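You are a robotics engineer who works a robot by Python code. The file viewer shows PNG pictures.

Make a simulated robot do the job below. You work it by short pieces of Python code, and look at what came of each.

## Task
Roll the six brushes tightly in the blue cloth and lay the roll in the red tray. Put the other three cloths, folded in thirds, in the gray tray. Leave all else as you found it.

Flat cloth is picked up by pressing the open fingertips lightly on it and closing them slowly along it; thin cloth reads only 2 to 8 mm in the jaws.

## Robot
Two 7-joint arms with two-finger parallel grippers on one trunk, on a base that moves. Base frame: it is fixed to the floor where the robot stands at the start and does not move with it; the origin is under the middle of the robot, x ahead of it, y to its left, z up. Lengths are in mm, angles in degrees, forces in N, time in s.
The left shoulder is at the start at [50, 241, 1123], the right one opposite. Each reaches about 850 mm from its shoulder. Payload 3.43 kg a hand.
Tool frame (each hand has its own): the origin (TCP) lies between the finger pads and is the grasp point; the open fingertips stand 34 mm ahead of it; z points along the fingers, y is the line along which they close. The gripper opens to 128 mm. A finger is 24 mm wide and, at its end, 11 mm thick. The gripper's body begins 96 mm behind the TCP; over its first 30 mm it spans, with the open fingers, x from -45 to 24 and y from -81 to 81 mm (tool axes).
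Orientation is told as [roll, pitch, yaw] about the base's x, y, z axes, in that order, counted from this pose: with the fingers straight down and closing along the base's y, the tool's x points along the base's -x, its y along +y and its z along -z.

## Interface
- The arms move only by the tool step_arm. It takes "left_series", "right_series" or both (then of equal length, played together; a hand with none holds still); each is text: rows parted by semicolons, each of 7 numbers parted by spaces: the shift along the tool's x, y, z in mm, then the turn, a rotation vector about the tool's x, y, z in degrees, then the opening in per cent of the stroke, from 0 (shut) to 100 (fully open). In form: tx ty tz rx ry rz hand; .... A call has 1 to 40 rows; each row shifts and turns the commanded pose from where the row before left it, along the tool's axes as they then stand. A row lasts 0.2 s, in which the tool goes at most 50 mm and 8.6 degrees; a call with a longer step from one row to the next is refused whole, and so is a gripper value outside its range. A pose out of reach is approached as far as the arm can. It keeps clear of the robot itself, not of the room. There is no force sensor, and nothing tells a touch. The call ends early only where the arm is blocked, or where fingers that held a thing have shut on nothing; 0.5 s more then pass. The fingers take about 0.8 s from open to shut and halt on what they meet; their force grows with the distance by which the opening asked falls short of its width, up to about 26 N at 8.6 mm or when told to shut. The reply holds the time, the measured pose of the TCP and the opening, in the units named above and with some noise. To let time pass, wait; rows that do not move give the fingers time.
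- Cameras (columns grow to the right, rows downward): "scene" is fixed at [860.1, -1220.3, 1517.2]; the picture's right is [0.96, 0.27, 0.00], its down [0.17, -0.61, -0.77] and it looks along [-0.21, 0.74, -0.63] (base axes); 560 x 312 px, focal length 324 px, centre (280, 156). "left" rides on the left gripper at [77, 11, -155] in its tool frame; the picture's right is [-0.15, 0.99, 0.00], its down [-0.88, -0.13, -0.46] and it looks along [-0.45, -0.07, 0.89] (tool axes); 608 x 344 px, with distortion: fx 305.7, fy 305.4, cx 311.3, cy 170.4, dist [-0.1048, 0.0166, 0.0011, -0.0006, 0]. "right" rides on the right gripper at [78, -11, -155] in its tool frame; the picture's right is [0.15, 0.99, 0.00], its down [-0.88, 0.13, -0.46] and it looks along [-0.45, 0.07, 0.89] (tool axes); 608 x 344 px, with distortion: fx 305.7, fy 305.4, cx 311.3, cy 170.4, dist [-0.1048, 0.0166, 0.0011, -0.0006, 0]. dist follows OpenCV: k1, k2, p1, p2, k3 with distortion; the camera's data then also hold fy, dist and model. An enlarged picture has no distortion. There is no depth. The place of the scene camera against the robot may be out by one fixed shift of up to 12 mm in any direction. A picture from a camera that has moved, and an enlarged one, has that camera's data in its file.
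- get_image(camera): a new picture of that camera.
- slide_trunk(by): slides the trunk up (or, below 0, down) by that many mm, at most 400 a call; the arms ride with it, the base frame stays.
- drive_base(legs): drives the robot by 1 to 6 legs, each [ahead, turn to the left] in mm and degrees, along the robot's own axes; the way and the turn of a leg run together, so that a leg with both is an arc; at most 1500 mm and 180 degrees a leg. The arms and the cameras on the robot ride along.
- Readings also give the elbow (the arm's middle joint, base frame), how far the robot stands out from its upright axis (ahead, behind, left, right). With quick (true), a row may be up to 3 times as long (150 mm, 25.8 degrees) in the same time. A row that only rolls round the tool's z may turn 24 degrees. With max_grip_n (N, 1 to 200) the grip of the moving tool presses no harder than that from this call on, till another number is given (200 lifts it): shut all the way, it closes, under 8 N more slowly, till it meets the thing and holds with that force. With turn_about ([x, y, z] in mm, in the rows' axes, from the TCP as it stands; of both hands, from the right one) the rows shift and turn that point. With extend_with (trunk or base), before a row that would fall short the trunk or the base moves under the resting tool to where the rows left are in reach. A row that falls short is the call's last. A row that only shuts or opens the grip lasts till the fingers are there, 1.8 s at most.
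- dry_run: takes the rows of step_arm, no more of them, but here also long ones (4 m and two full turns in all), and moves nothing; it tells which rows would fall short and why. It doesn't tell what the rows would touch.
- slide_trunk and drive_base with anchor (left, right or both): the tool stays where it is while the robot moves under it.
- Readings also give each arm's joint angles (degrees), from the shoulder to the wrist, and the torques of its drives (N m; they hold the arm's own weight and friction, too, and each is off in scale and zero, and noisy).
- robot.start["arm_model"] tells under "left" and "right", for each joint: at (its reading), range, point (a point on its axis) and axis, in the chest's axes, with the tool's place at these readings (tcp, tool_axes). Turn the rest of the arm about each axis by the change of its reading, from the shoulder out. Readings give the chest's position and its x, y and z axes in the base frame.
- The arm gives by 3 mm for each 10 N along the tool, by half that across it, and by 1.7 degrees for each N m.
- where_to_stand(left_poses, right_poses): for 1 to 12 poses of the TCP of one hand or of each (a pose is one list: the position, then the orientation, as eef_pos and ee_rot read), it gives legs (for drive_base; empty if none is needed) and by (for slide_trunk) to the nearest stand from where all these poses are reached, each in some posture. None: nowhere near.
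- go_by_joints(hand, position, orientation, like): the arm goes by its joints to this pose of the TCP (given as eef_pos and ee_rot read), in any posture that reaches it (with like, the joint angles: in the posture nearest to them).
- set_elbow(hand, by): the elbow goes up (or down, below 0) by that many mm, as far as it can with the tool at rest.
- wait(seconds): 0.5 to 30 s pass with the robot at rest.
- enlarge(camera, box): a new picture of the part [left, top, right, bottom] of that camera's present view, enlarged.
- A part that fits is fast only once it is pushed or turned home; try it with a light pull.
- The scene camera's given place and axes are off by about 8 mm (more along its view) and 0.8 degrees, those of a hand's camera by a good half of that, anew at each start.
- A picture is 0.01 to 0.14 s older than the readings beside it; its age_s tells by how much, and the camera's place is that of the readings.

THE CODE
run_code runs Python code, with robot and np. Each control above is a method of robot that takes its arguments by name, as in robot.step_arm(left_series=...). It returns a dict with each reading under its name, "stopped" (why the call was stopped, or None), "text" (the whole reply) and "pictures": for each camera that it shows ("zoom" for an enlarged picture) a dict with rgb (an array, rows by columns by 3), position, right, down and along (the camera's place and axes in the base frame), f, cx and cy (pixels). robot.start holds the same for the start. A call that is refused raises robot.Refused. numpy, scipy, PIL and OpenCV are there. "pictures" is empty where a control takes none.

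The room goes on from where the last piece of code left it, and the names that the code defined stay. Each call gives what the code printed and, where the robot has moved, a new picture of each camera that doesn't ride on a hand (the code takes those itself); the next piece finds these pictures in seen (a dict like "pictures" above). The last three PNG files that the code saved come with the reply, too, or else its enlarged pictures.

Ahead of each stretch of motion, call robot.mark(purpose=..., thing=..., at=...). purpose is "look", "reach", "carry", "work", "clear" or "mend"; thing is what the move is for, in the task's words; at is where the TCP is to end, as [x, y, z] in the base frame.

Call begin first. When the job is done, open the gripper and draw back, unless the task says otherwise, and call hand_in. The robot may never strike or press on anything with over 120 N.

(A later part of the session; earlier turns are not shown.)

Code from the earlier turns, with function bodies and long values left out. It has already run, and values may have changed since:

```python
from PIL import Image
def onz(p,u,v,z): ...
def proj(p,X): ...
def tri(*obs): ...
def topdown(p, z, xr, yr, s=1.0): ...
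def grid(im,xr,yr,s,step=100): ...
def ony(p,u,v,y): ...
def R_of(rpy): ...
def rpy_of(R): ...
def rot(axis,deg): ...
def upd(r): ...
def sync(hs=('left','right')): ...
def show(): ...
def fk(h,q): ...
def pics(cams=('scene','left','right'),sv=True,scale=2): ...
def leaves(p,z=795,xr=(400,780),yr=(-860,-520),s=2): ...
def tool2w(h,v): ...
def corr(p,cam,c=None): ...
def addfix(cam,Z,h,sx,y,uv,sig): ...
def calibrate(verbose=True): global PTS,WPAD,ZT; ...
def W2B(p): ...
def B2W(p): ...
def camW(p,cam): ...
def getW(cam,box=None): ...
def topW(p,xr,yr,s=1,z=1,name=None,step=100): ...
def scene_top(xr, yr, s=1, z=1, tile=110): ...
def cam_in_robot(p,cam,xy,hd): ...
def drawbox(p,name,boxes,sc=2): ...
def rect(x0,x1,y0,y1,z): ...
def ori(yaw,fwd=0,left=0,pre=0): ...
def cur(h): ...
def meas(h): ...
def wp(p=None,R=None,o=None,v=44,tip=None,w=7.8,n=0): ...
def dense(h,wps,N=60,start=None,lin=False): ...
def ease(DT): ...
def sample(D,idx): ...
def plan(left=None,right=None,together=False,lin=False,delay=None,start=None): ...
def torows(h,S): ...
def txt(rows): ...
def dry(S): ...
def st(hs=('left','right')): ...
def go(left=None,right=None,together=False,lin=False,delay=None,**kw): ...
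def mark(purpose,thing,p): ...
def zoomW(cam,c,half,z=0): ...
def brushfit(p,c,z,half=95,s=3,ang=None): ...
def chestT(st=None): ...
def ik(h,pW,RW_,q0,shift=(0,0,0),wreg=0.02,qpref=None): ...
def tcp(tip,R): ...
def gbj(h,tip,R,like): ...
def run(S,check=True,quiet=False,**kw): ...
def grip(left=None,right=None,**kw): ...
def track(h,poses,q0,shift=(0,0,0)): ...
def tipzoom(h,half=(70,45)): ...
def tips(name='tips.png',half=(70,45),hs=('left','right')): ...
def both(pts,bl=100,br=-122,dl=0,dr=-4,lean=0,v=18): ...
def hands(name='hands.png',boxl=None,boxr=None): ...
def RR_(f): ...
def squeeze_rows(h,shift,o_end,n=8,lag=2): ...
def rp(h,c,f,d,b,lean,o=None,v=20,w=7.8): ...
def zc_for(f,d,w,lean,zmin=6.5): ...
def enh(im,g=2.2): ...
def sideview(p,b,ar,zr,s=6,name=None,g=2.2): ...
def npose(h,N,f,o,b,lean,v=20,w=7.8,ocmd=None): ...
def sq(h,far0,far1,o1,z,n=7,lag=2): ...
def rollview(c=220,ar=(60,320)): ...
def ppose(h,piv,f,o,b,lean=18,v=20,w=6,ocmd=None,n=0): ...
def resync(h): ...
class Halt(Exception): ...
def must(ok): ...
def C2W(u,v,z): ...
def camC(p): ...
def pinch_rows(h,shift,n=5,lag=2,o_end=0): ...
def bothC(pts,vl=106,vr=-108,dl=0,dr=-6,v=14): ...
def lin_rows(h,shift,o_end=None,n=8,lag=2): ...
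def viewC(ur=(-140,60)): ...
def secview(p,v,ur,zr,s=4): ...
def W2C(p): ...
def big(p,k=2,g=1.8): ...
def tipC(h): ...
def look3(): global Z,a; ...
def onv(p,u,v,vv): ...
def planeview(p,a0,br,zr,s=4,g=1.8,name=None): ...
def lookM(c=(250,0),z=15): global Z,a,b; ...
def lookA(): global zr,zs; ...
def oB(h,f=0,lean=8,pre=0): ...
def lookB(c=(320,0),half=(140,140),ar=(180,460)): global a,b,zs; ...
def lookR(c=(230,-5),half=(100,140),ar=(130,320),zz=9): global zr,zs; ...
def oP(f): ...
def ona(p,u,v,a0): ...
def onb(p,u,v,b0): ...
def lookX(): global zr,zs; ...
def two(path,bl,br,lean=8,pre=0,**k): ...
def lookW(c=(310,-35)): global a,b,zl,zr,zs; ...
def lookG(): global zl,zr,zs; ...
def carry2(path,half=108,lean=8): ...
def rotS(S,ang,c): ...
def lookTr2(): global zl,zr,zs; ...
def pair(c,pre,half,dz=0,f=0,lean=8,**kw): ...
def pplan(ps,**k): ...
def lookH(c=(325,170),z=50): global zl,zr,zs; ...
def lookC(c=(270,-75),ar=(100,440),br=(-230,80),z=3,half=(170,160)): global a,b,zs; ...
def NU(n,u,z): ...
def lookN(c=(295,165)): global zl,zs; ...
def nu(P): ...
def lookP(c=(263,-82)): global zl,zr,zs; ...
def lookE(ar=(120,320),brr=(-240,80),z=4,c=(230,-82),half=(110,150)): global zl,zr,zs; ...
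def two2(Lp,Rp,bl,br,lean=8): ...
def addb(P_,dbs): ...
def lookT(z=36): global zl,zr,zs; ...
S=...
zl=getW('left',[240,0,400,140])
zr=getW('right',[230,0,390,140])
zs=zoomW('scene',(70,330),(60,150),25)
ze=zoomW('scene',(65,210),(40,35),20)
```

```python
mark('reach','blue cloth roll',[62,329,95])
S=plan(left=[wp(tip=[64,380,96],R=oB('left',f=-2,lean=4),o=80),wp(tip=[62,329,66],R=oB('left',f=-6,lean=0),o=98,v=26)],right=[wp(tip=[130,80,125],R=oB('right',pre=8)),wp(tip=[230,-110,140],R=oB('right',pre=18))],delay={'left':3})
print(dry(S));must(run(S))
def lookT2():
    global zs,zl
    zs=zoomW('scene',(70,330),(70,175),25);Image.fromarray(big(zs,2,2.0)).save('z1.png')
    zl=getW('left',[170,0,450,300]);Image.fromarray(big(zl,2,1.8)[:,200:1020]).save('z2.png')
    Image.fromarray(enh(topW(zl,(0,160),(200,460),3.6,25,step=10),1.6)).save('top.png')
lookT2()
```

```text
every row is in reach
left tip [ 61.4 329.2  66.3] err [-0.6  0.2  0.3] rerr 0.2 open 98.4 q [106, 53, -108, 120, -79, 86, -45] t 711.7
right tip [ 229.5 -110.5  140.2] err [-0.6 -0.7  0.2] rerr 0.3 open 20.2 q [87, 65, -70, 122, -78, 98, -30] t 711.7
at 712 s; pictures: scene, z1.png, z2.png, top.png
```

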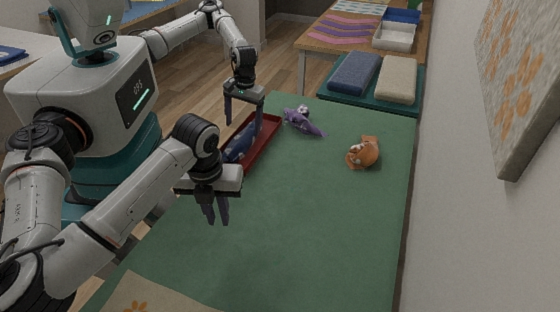

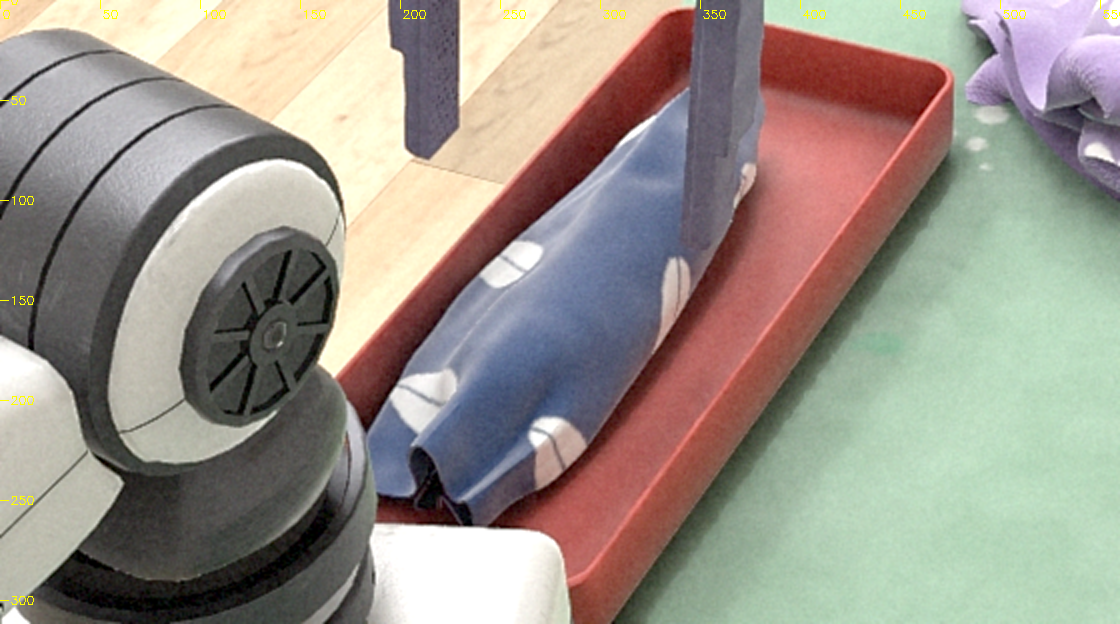

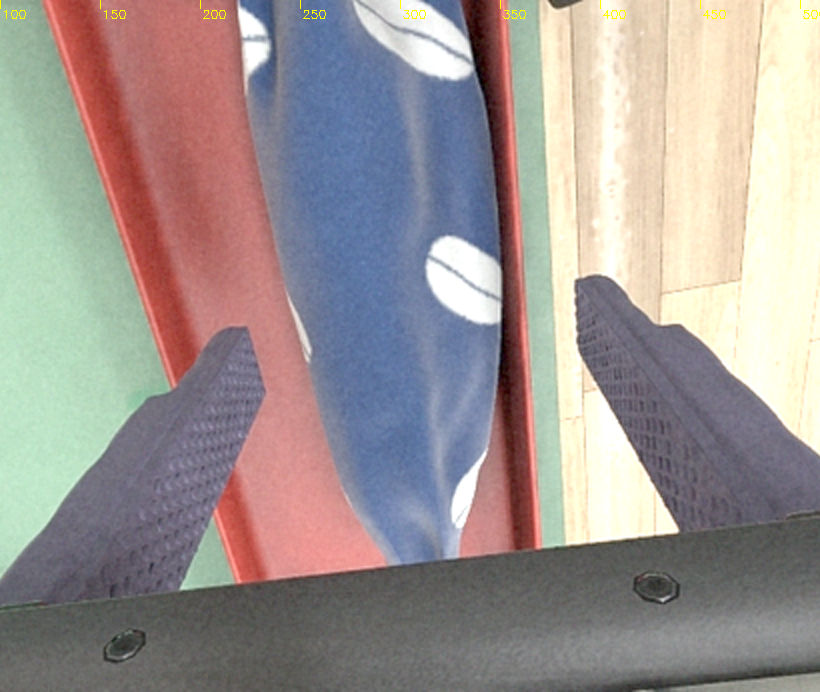

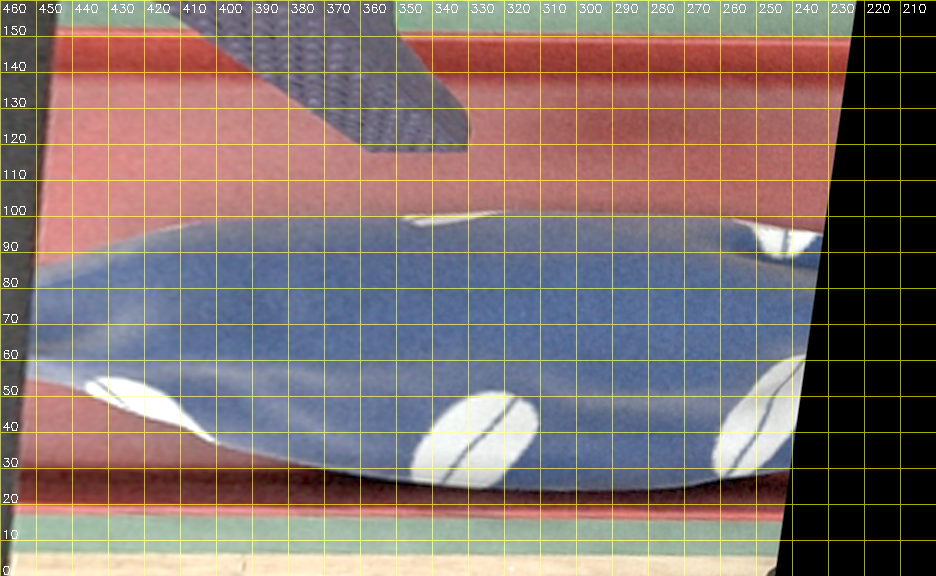

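```python
zs2=zoomW('scene',(65,330),(45,45),30);Image.fromarray(big(zs2,2,2.0)).save('z1.png')
zl2=getW('left',[250,70,380,190]);Image.fromarray(big(zl2,2,1.8)[:,200:1020]).save('z2.png')
print('near leaf vein tip',tri((zl,316,125),(zs,265,125)))
print('near leaf vein near end',tri((zl,350,149),(zs,241,139)))
print('far leaf top',tri((zl,249,163),(zs,339,129)))
print('right near leaf vein', tri((zl,335,34),(zs,197,193)))
```

```text
near leaf vein tip (array([ 51.9, 311.4,  43.6]), [2.5, 2.5])
near leaf vein near end (array([ 1.790e+01,  3.441e+02, -2.000e-01]), [3.4, 3.4])
far leaf top (array([100.8, 331.5,  39. ]), [3.4, 3.4])
right near leaf vein (array([ 24.9, 259.8,  10.5]), [0.9, 0.9])
at 712 s; pictures: z1.png, z2.png
```

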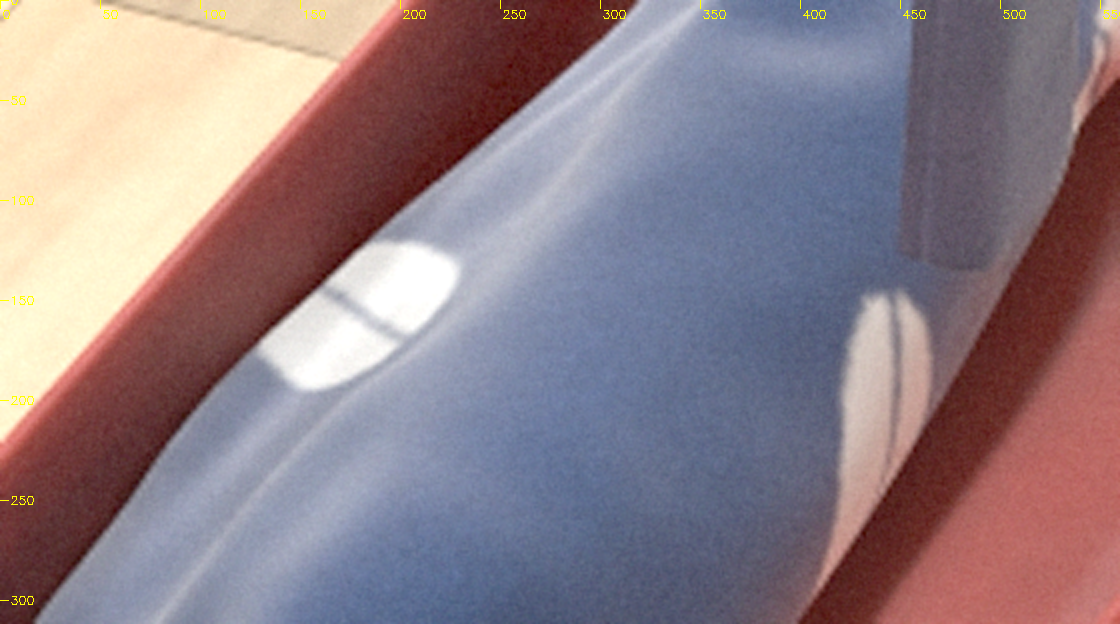

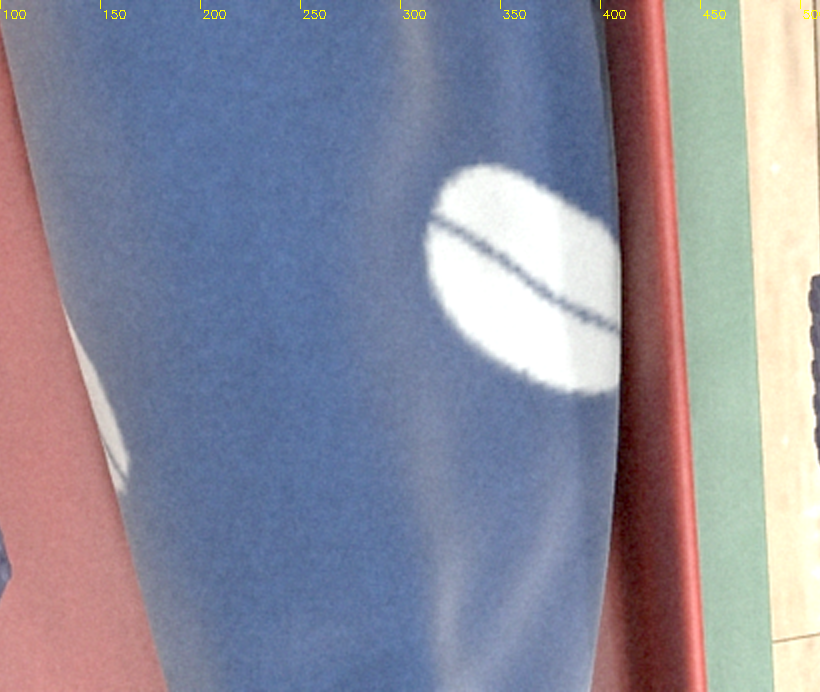

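```python
print('near leaf vein tip',tri((zl2,315,108),(zs2,204,172)))
print('far leaf vein top',tri((zl2,162,240),(zs2,446,146)))
print('near leaf right ext',tri((zl2,343,82),(zs2,156,195)))
print('near leaf left ext',tri((zl2,395,197),(zs2,205,121)))
print('rim', onz(zl2,428,50,36), onz(zl2,440,250,36), onz(zs2,180,65,36))
```

```text
near leaf vein tip (array([ 50.4, 315.1,  30.7]), [0.2, 0.2])
far leaf vein top (array([ 97.9, 344.1,  31.8]), [0.2, 0.2])
near leaf right ext (array([ 40.8, 310.7,  24.5]), [0.6, 0.6])
near leaf left ext (array([ 29.8, 350.9,  15.2]), [1.3, 1.3])
rim [ 20.10091235 303.77673512  36.        ] [ 21.07062292 360.14173113  36.        ] [ 29.75546774 344.17018007  36.        ]
at 712 s; pictures: none, as the robot has not moved
```

```python
RR0=ori(0)
mark('reach','blue cloth roll',[58,328,76])
S=plan(left=[wp(tip=[59,328,58],R=ori(30),o=86,w=12),wp(tip=[57,328,50],R=RR0,o=84,w=12),wp(tip=[57,328,42],v=5)])
print(dry(S));must(run(S))
def lookT3():
    global zs,zl
    zs=zoomW('scene',(85,330),(75,150),25);Image.fromarray(big(zs,2,2.0)).save('z1.png')
    zl=getW('left',[120,20,500,240]);Image.fromarray(big(zl,2,1.8)).save('z2.png')
lookT3()
```

```text
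every row is in reach
Traceback (most recent call last):
  File "code273", line 4, in <module>
    print(dry(S));must(run(S))
                       ~~~^^^
  File "code21", line 9, in run
    r=upd(robot.step_arm(**{h+'_series':txt(RS[h][0][i:i+40]) for h in S},**kw));LOG.append(r['text'])
          ~~~~~~~~~~~~~~^^^^^^^^^^^^^^^^^^^^^^^^^^^^^^^^^^^^^^^^^^^^^^^^^^^^^^^
Refused: row 7 steps farther than a row can; nothing moved
at 712 s; pictures: scene
```

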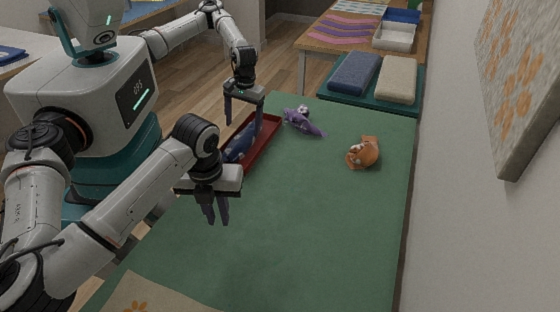

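```python
S=plan(left=[wp(tip=[59,328,60],R=ori(30),o=86),wp(tip=[57,328,51],R=RR0,o=84),wp(tip=[57,328,42],v=5)])
must(run(S))
def lookT3():
    global zs,zl
    zs=zoomW('scene',(85,330),(75,150),25);Image.fromarray(big(zs,2,2.0)).save('z1.png')
    zl=getW('left',[120,20,500,240]);Image.fromarray(big(zl,2,1.8)).save('z2.png')
lookT3()
```

```text
left tip [ 57.3 328.   42.4] err [0.3 0.2 0.4] rerr 0.2 open 84.5 q [103, 58, -108, 127, -88, 80, -132] t 715.1
at 715 s; pictures: scene, z1.png, z2.png
```

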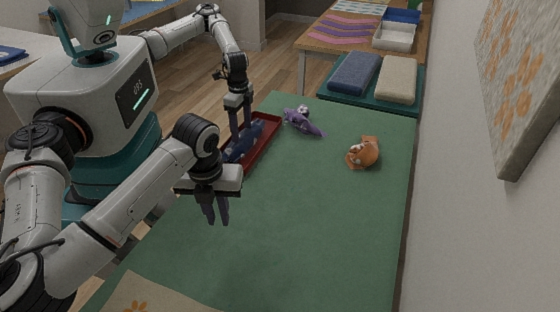

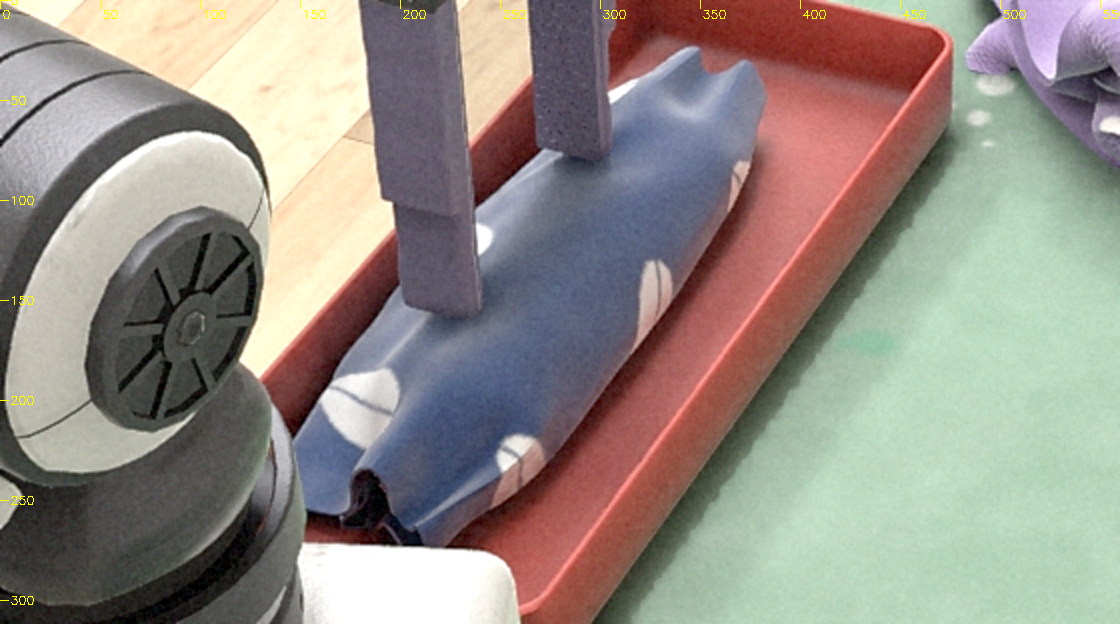

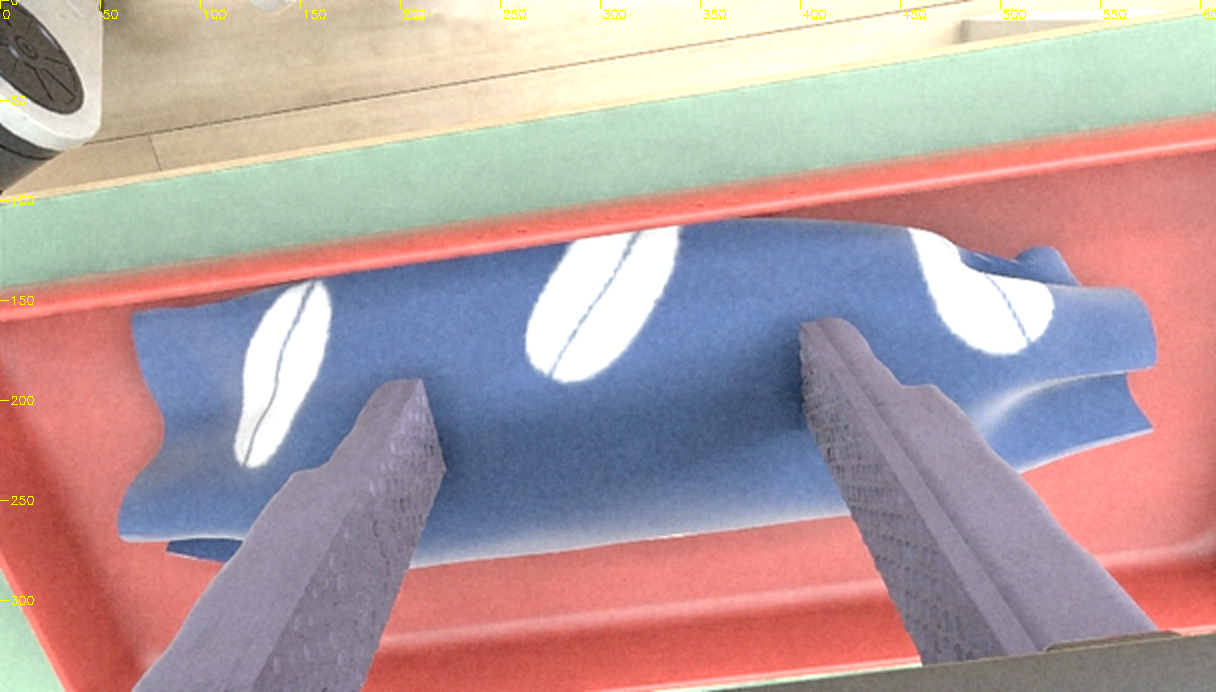

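```python
mark('work','blue cloth roll',[88,328,73])
must(go(left=[wp(tip=[59,328,38.5],v=3)]))
must(go(left=[wp(tip=[88,328,38.5],v=5)]))
lookT3()
```

```text
left tip [ 58.5 328.4  38.7] err [-0.5  0.5  0.2] rerr 0.2 open 84.5 q [102, 58, -108, 126, -89, 80, -132] t 716.0
left tip [ 87.5 328.2  38.9] err [-0.5  0.3  0.4] rerr 0.2 open 84.5 q [101, 54, -107, 120, -88, 80, -134] t 717.9
at 718 s; pictures: scene, z1.png, z2.png
```

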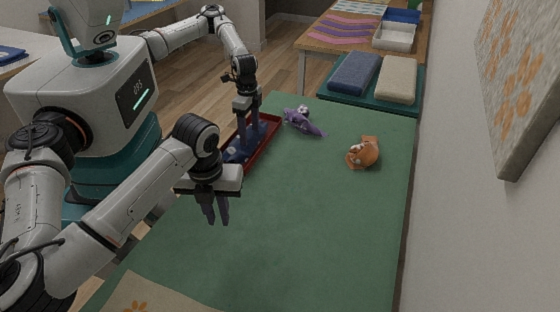

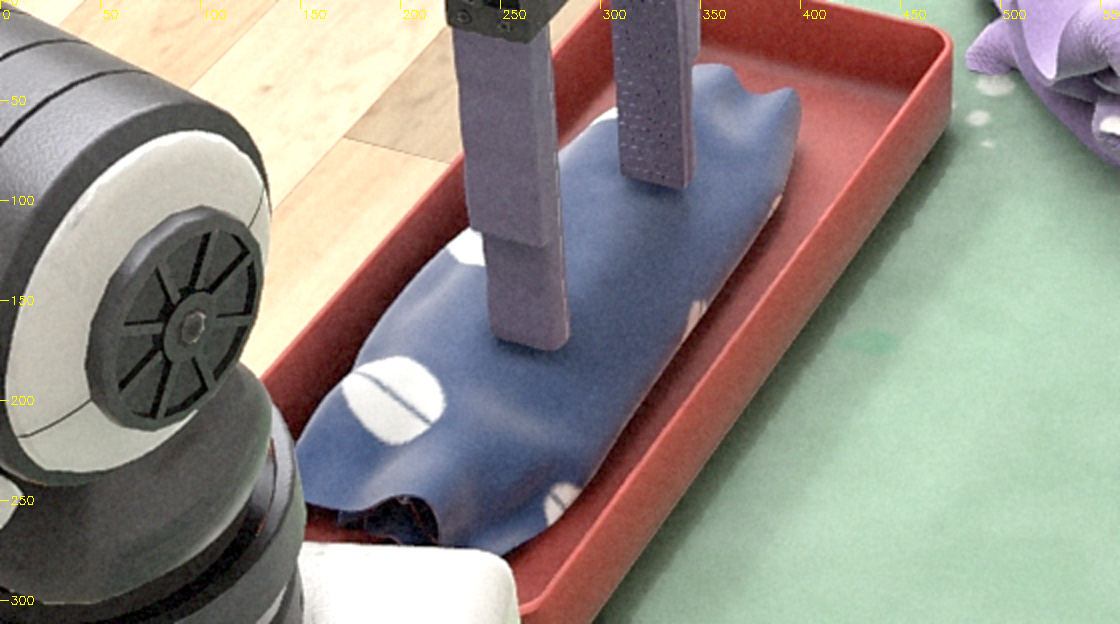

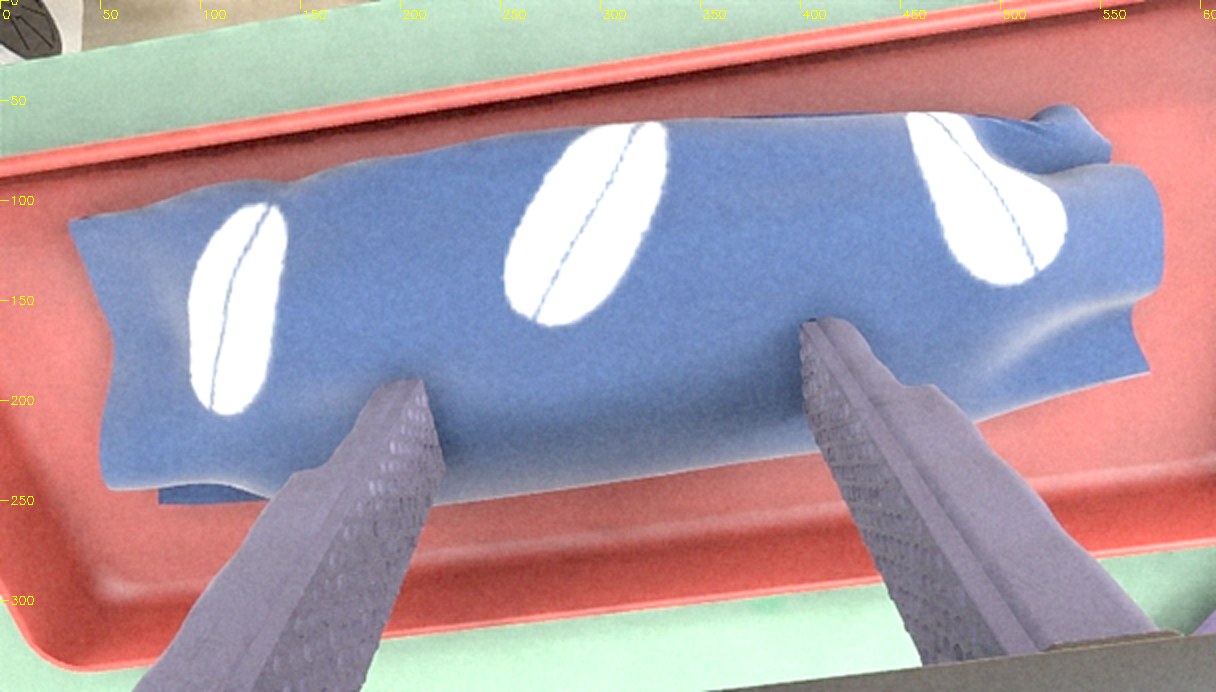

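```python
mark('work','blue cloth roll',[128,328,71])
must(go(left=[wp(tip=[92,328,37],v=3),wp(tip=[126,328,37],v=5)]))
lookT3()
Image.fromarray(enh(topW(zl,(0,170),(180,480),3.6,20,step=10),1.6)).save('top.png')
```

```text
left tip [126.1 327.7  36.8] err [ 0.1 -0.3 -0.2] rerr 0.1 open 84.5 q [101, 48, -107, 112, -86, 79, -137] t 720.2
at 720 s; pictures: scene, z1.png, z2.png, top.png
```

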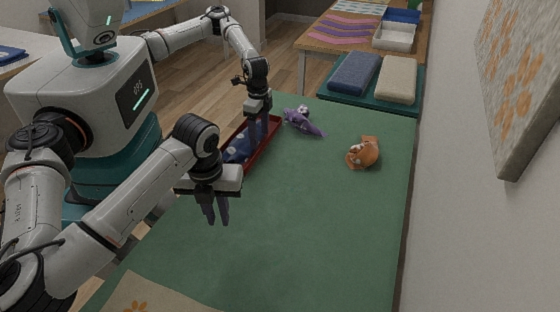

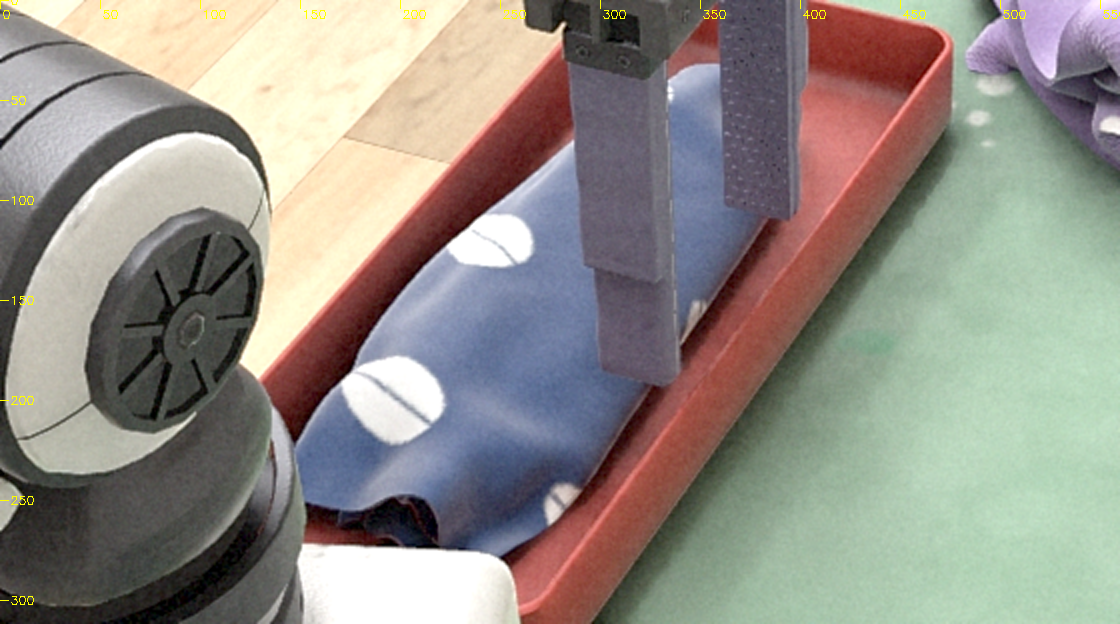

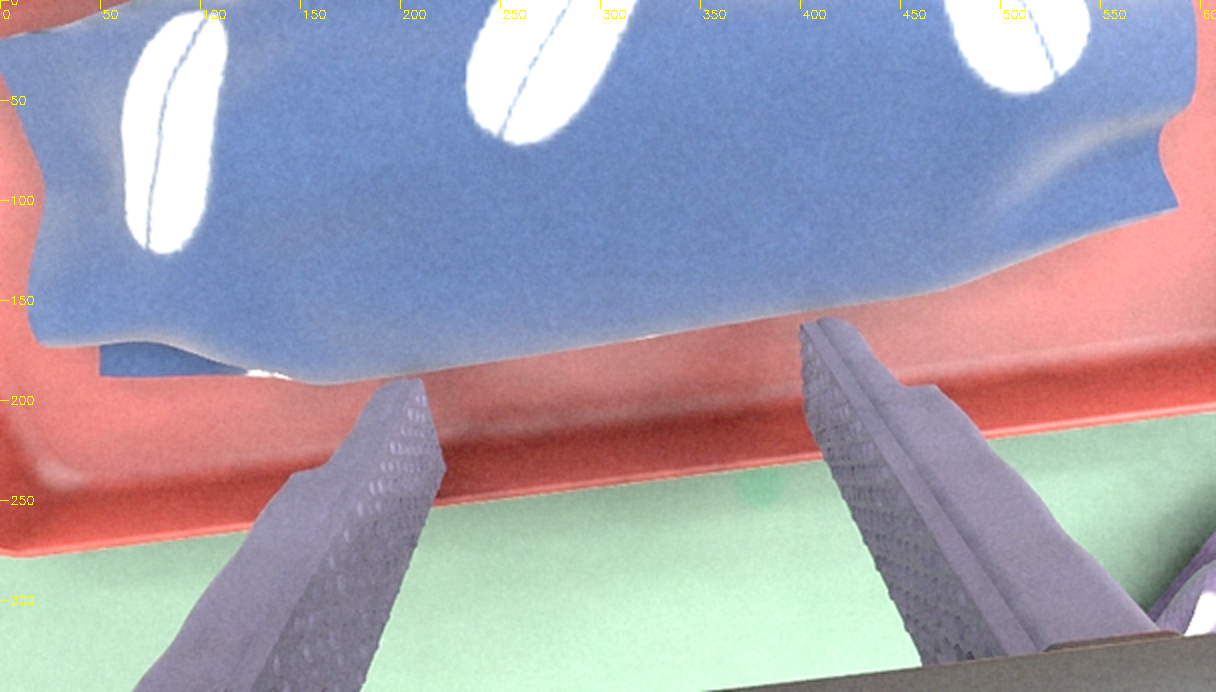

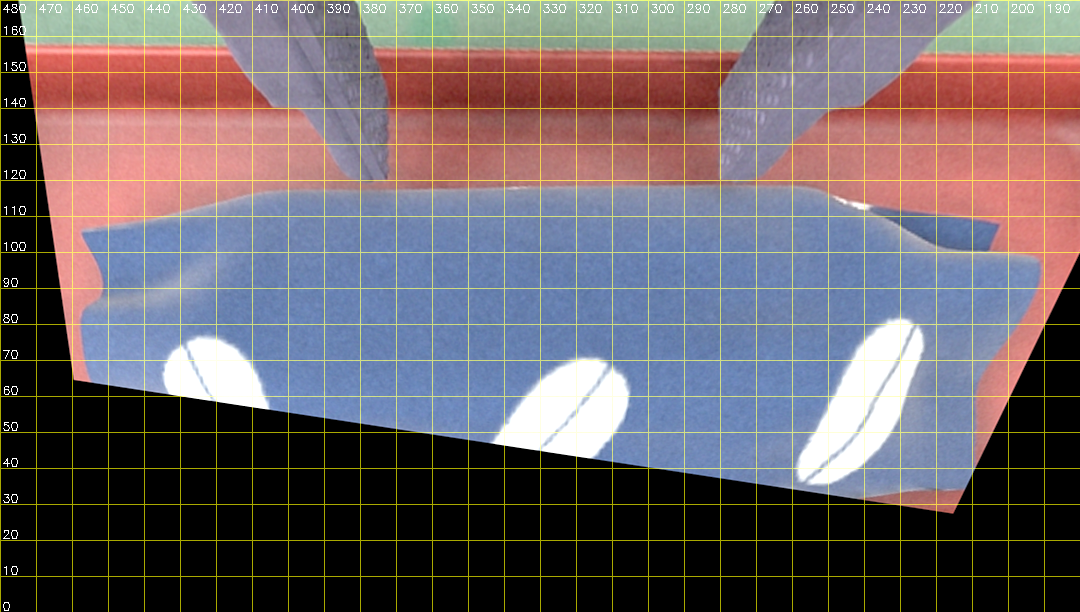

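```python
mark('mend','blue cloth roll',[80,445,95])
S=plan(left=[wp(tip=[118,350,72],R=ori(25),o=80),wp(tip=[95,425,80],R=ori(70,left=-5)),wp(tip=[80,445,62],R=oB('left',f=4),o=70,v=22)],right=[wp(tip=[150,60,130],R=oB('right',pre=8),o=50),wp(tip=[90,190,90],R=oB('right',f=2),o=70),wp(tip=[80,212,62],R=oB('right',f=4),v=22)],delay={'right':3})
print(dry(S));must(run(S))
lookT(z=20)
zl=getW('left',[230,20,410,190]);zr=getW('right',[220,20,400,190])
Image.fromarray(np.hstack([big(zl,2,1.9)[:,200:1020],big(zr,2,1.9)[:,200:1020]])).save('hands.png')
```

```text
every row is in reach
left tip [ 79.8 445.1  62. ] err [-0.   0.2  0. ] rerr 0.3 open 70.4 q [105, 72, -107, 109, -80, 80, -75] t 723.5
right tip [ 79.7 212.2  62.2] err [-0.4  0.3  0.2] rerr 0.2 open 69.8 q [88, -1, -88, 102, -99, 88, 33] t 723.5
at 723 s; pictures: scene, z1.png, top.png, hands.png
```

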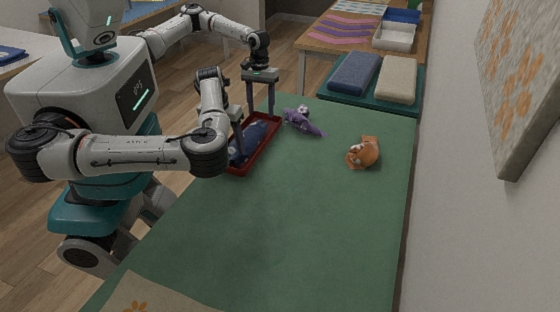

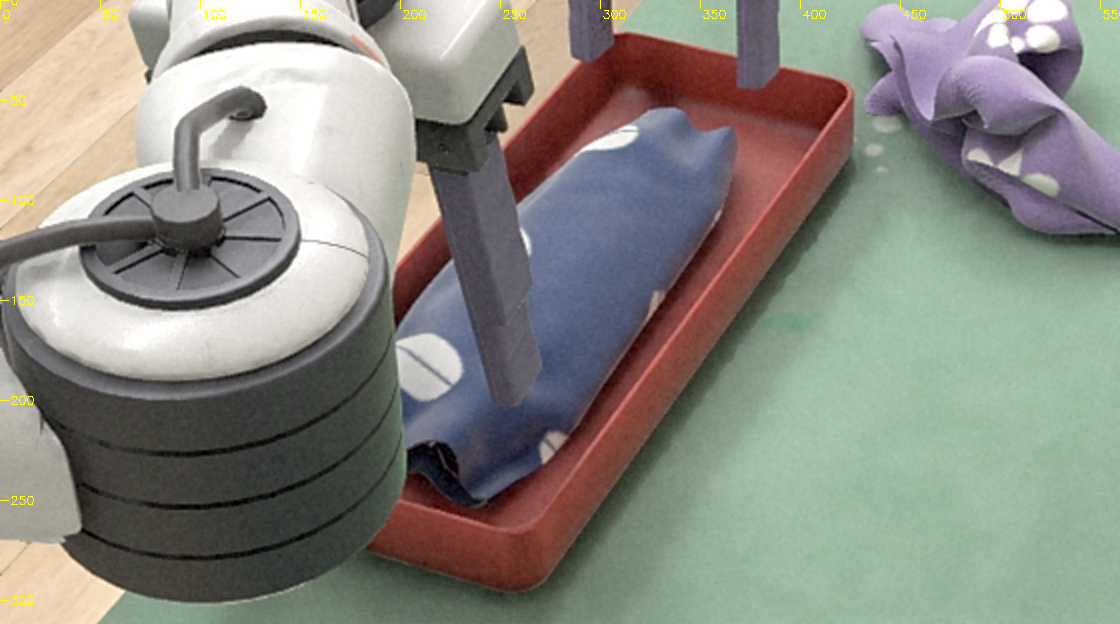

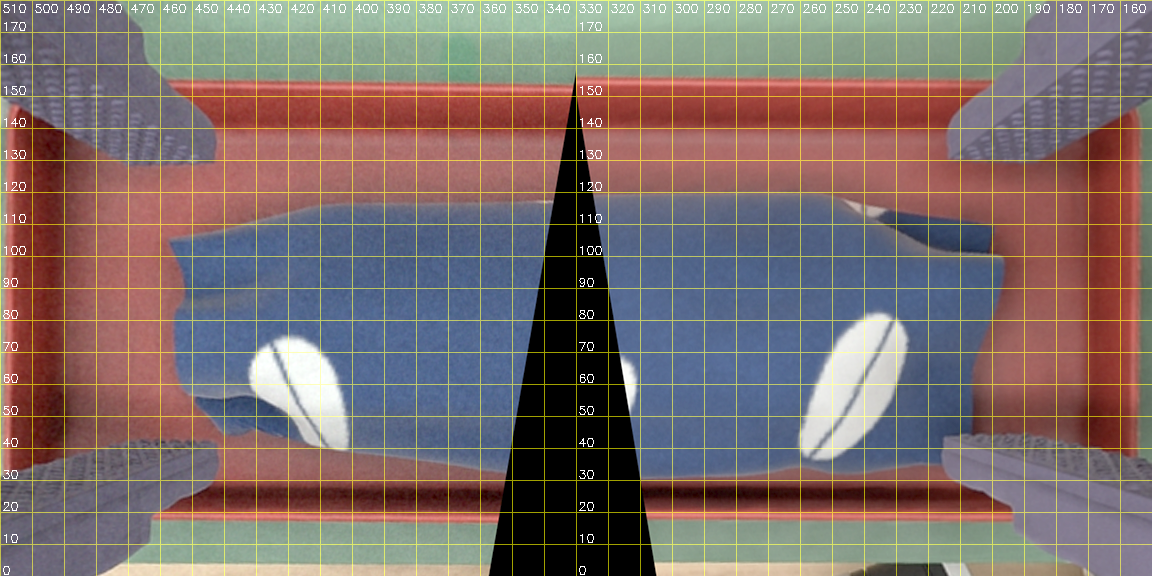

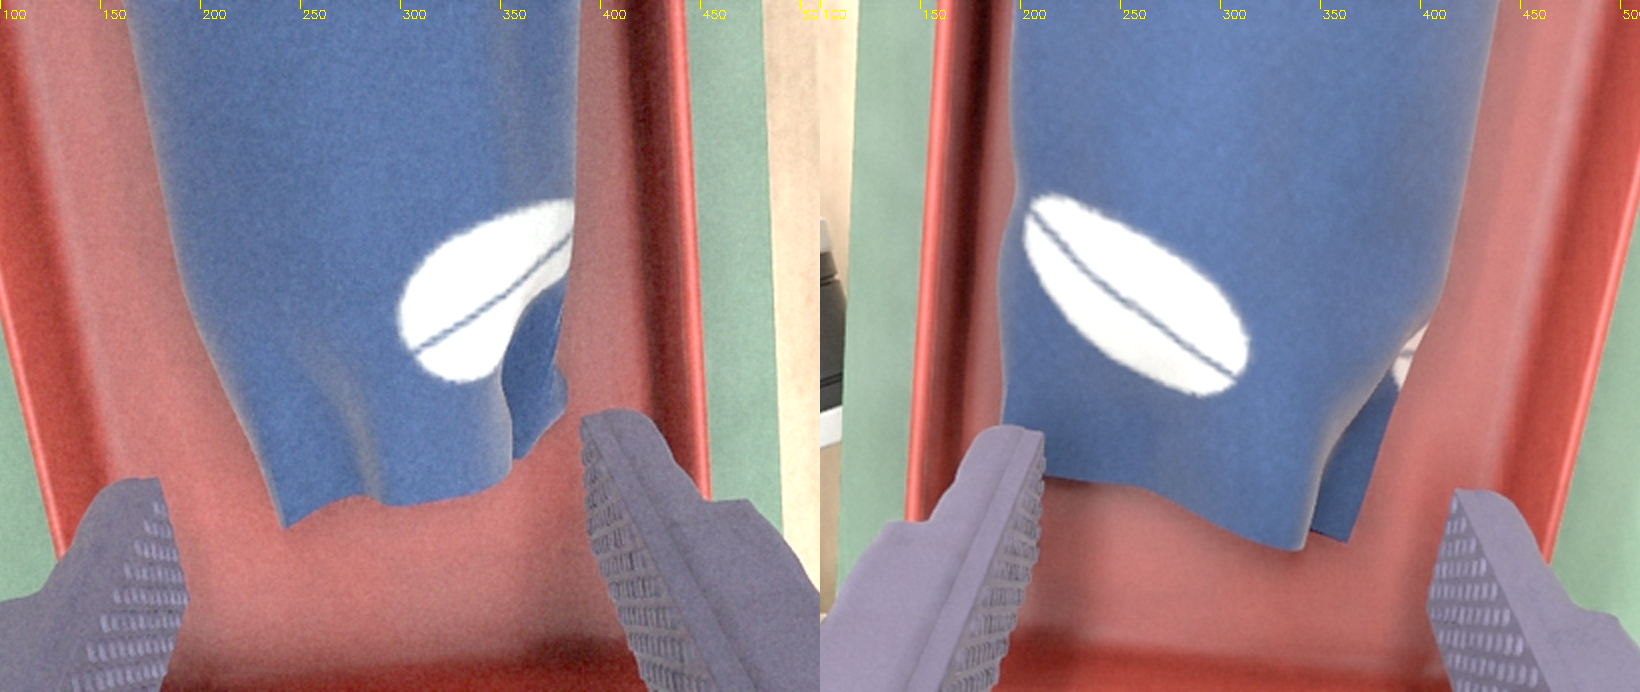

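```python
mark('mend','blue cloth roll',[85,445,46])
must(run(two2([(81,12.5,0,dict(v=12,o=66))],[(85,12.5,0,dict(v=12,o=66))],444,213)))
S={'left':lin_rows('left',[4,0,0],o_end=0,n=10,lag=1),'right':lin_rows('right',[1,0,0],o_end=0,n=10,lag=1)}
must(run(S,check=False,max_grip_n=18))
lookT(z=20)
```

```text
left tip [ 80.4 444.2  12.4] err [-0.6  0.1 -0.1] rerr 0.2 open 66.4 q [100, 68, -112, 105, -81, 75, -75] t 725.3
right tip [ 84.8 213.5  12.5] err [-0.2  0.4  0. ] rerr 0.1 open 65.8 q [83, 1, -92, 99, -102, 82, 29] t 725.3
left tip [ 84.5 444.2  13.1] err [-0.5  0.3  0.6] rerr 0.1 open 7.0 q [100, 67, -111, 104, -81, 76, -76] t 736.0
right tip [ 85.7 213.8  12.7] err [-0.4  0.7  0.2] rerr 0.1 open 6.1 q [83, 1, -92, 99, -102, 82, 28] t 736.0
at 736 s; pictures: scene, z1.png, hands.png, top.png
```

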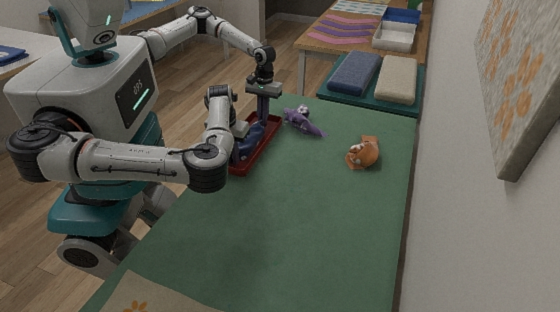

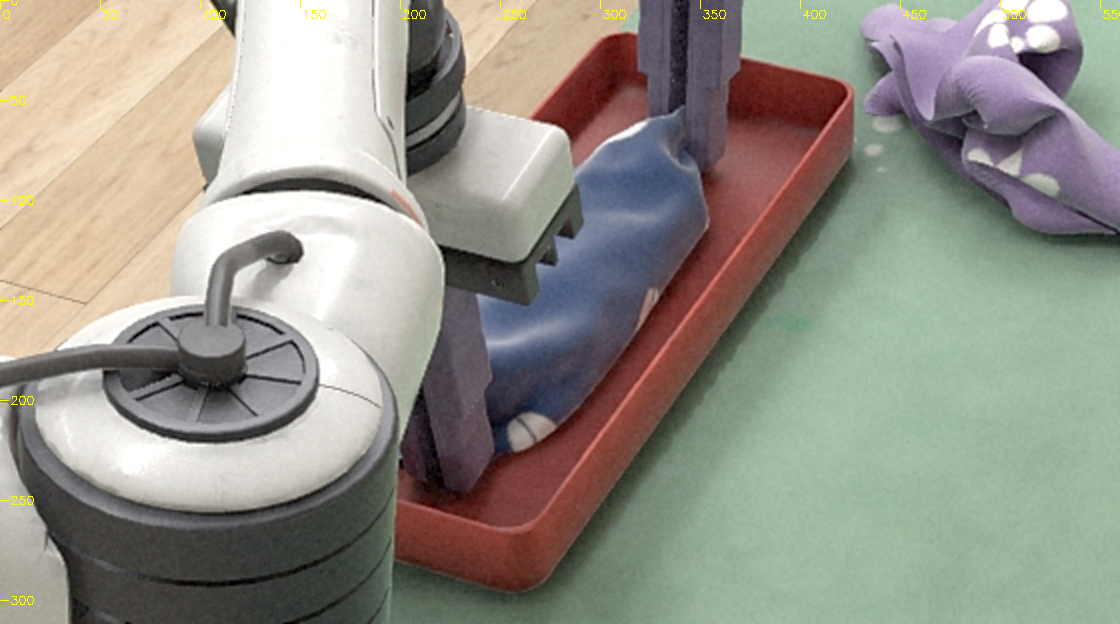

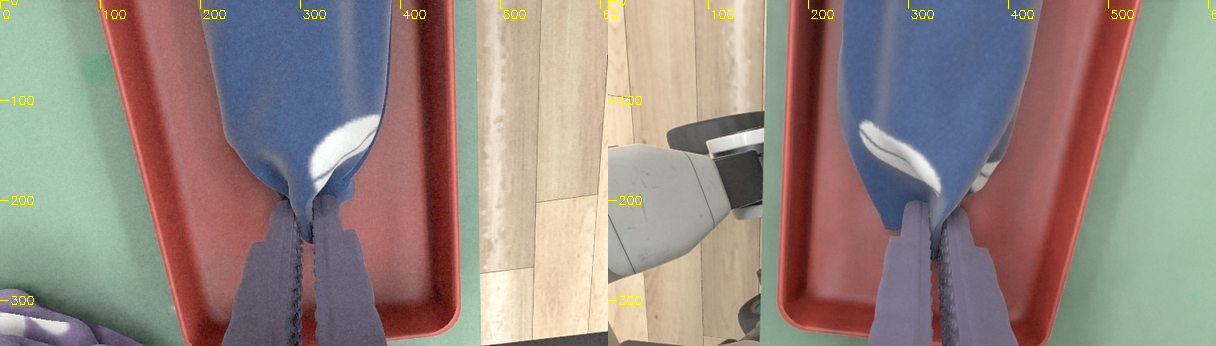

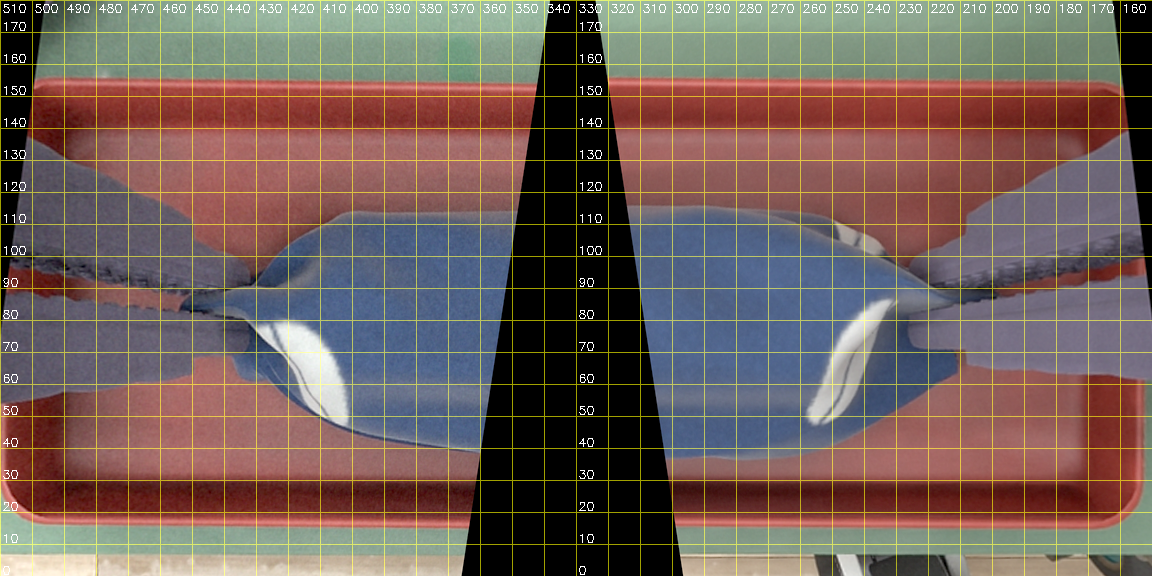

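```python
mark('mend','blue cloth roll',[85,445,90])
must(run(pplan([pair([85.5,328.5,32],0.3,117,v=6),pair([85.5,325,58],0.3,119,v=8)])))
lookT(z=55)
```

```text
left tip [ 84.4 444.2  58.3] err [-0.5  0.3  0.3] rerr 0.2 open 7.0 q [104, 68, -108, 105, -78, 82, -75] t 737.9
right tip [ 85.7 206.3  58.3] err [-0.5  0.3  0.3] rerr 0.3 open 6.1 q [87, 2, -87, 102, -97, 86, 29] t 737.9
at 738 s; pictures: scene, z1.png, hands.png, top.png
```

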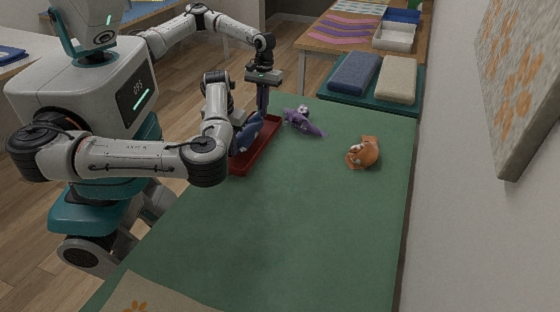

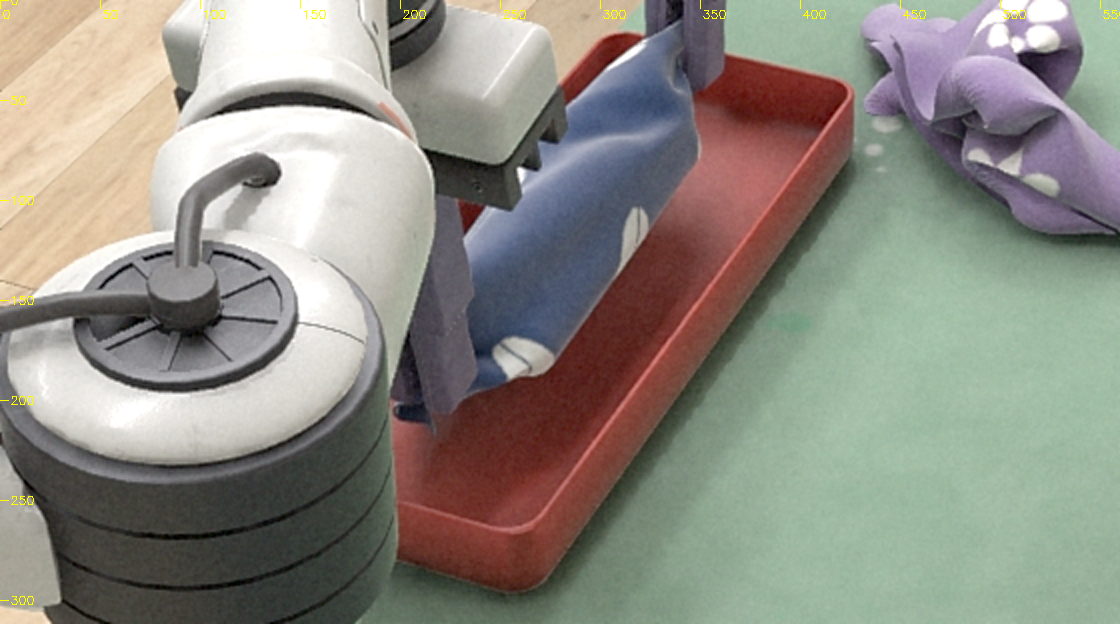

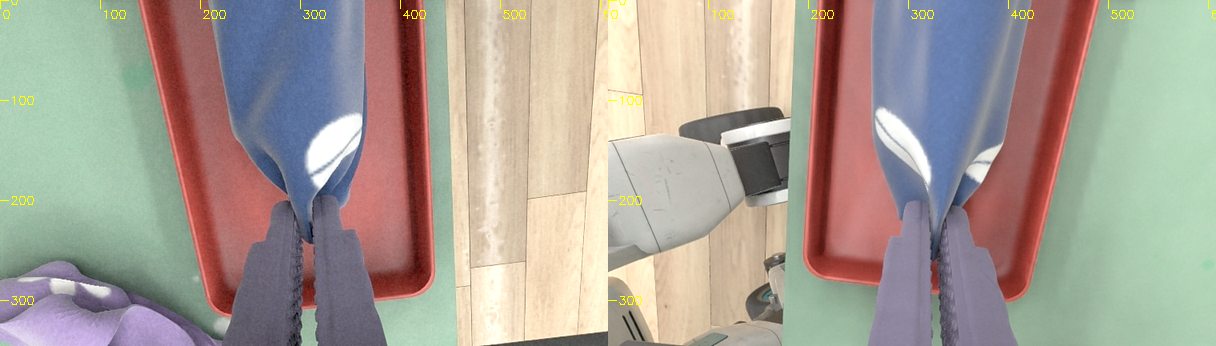

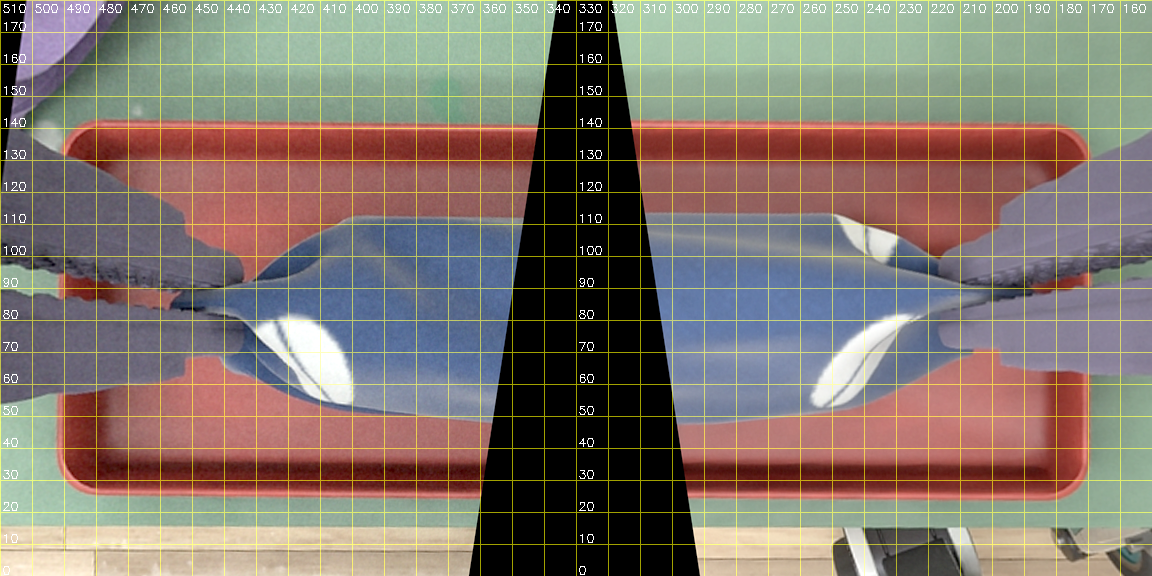

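```python
def axp(a_,z_,f,b_=316,half=120.5,**k): return pair([a_+12*np.sin(np.radians(f)),b_,z_-12*np.cos(np.radians(f))],0.3,half,f=f,**k)
mark('mend','blue cloth roll',[102,438,90])
S=pplan([axp(85,74,-20,b_=321,half=120,w=4,v=20),axp(85,78,-52,w=4,v=20)]);print(len(S['left']),dry(S))
must(run(S))
def lookT4():
    global zs,zl,zr
    zs=zoomW('scene',(90,320),(85,175),45);Image.fromarray(big(zs,2,1.8)).save('z1.png')
    zl=getW('left',[220,0,420,190]);zr=getW('right',[210,0,410,190])
    Image.fromarray(np.hstack([big(zl,2,1.9)[:,200:1020],big(zr,2,1.9)[:,200:1020]])).save('hands.png')
lookT4()
```

```text
14 every row is in reach
left tip [ 73.8 435.9  69.7] err [-1.3 -0.6 -0.6] rerr 0.6 open 6.7 q [99, 18, -146, 45, -40, 115, -95] t 741.3
right tip [ 75.5 196.2  70.3] err [-0.6  0.6 -0.3] rerr 0.2 open 5.8 q [69, 6, -74, 68, -62, 94, -4] t 741.3
at 741 s; pictures: scene, z1.png, hands.png
```

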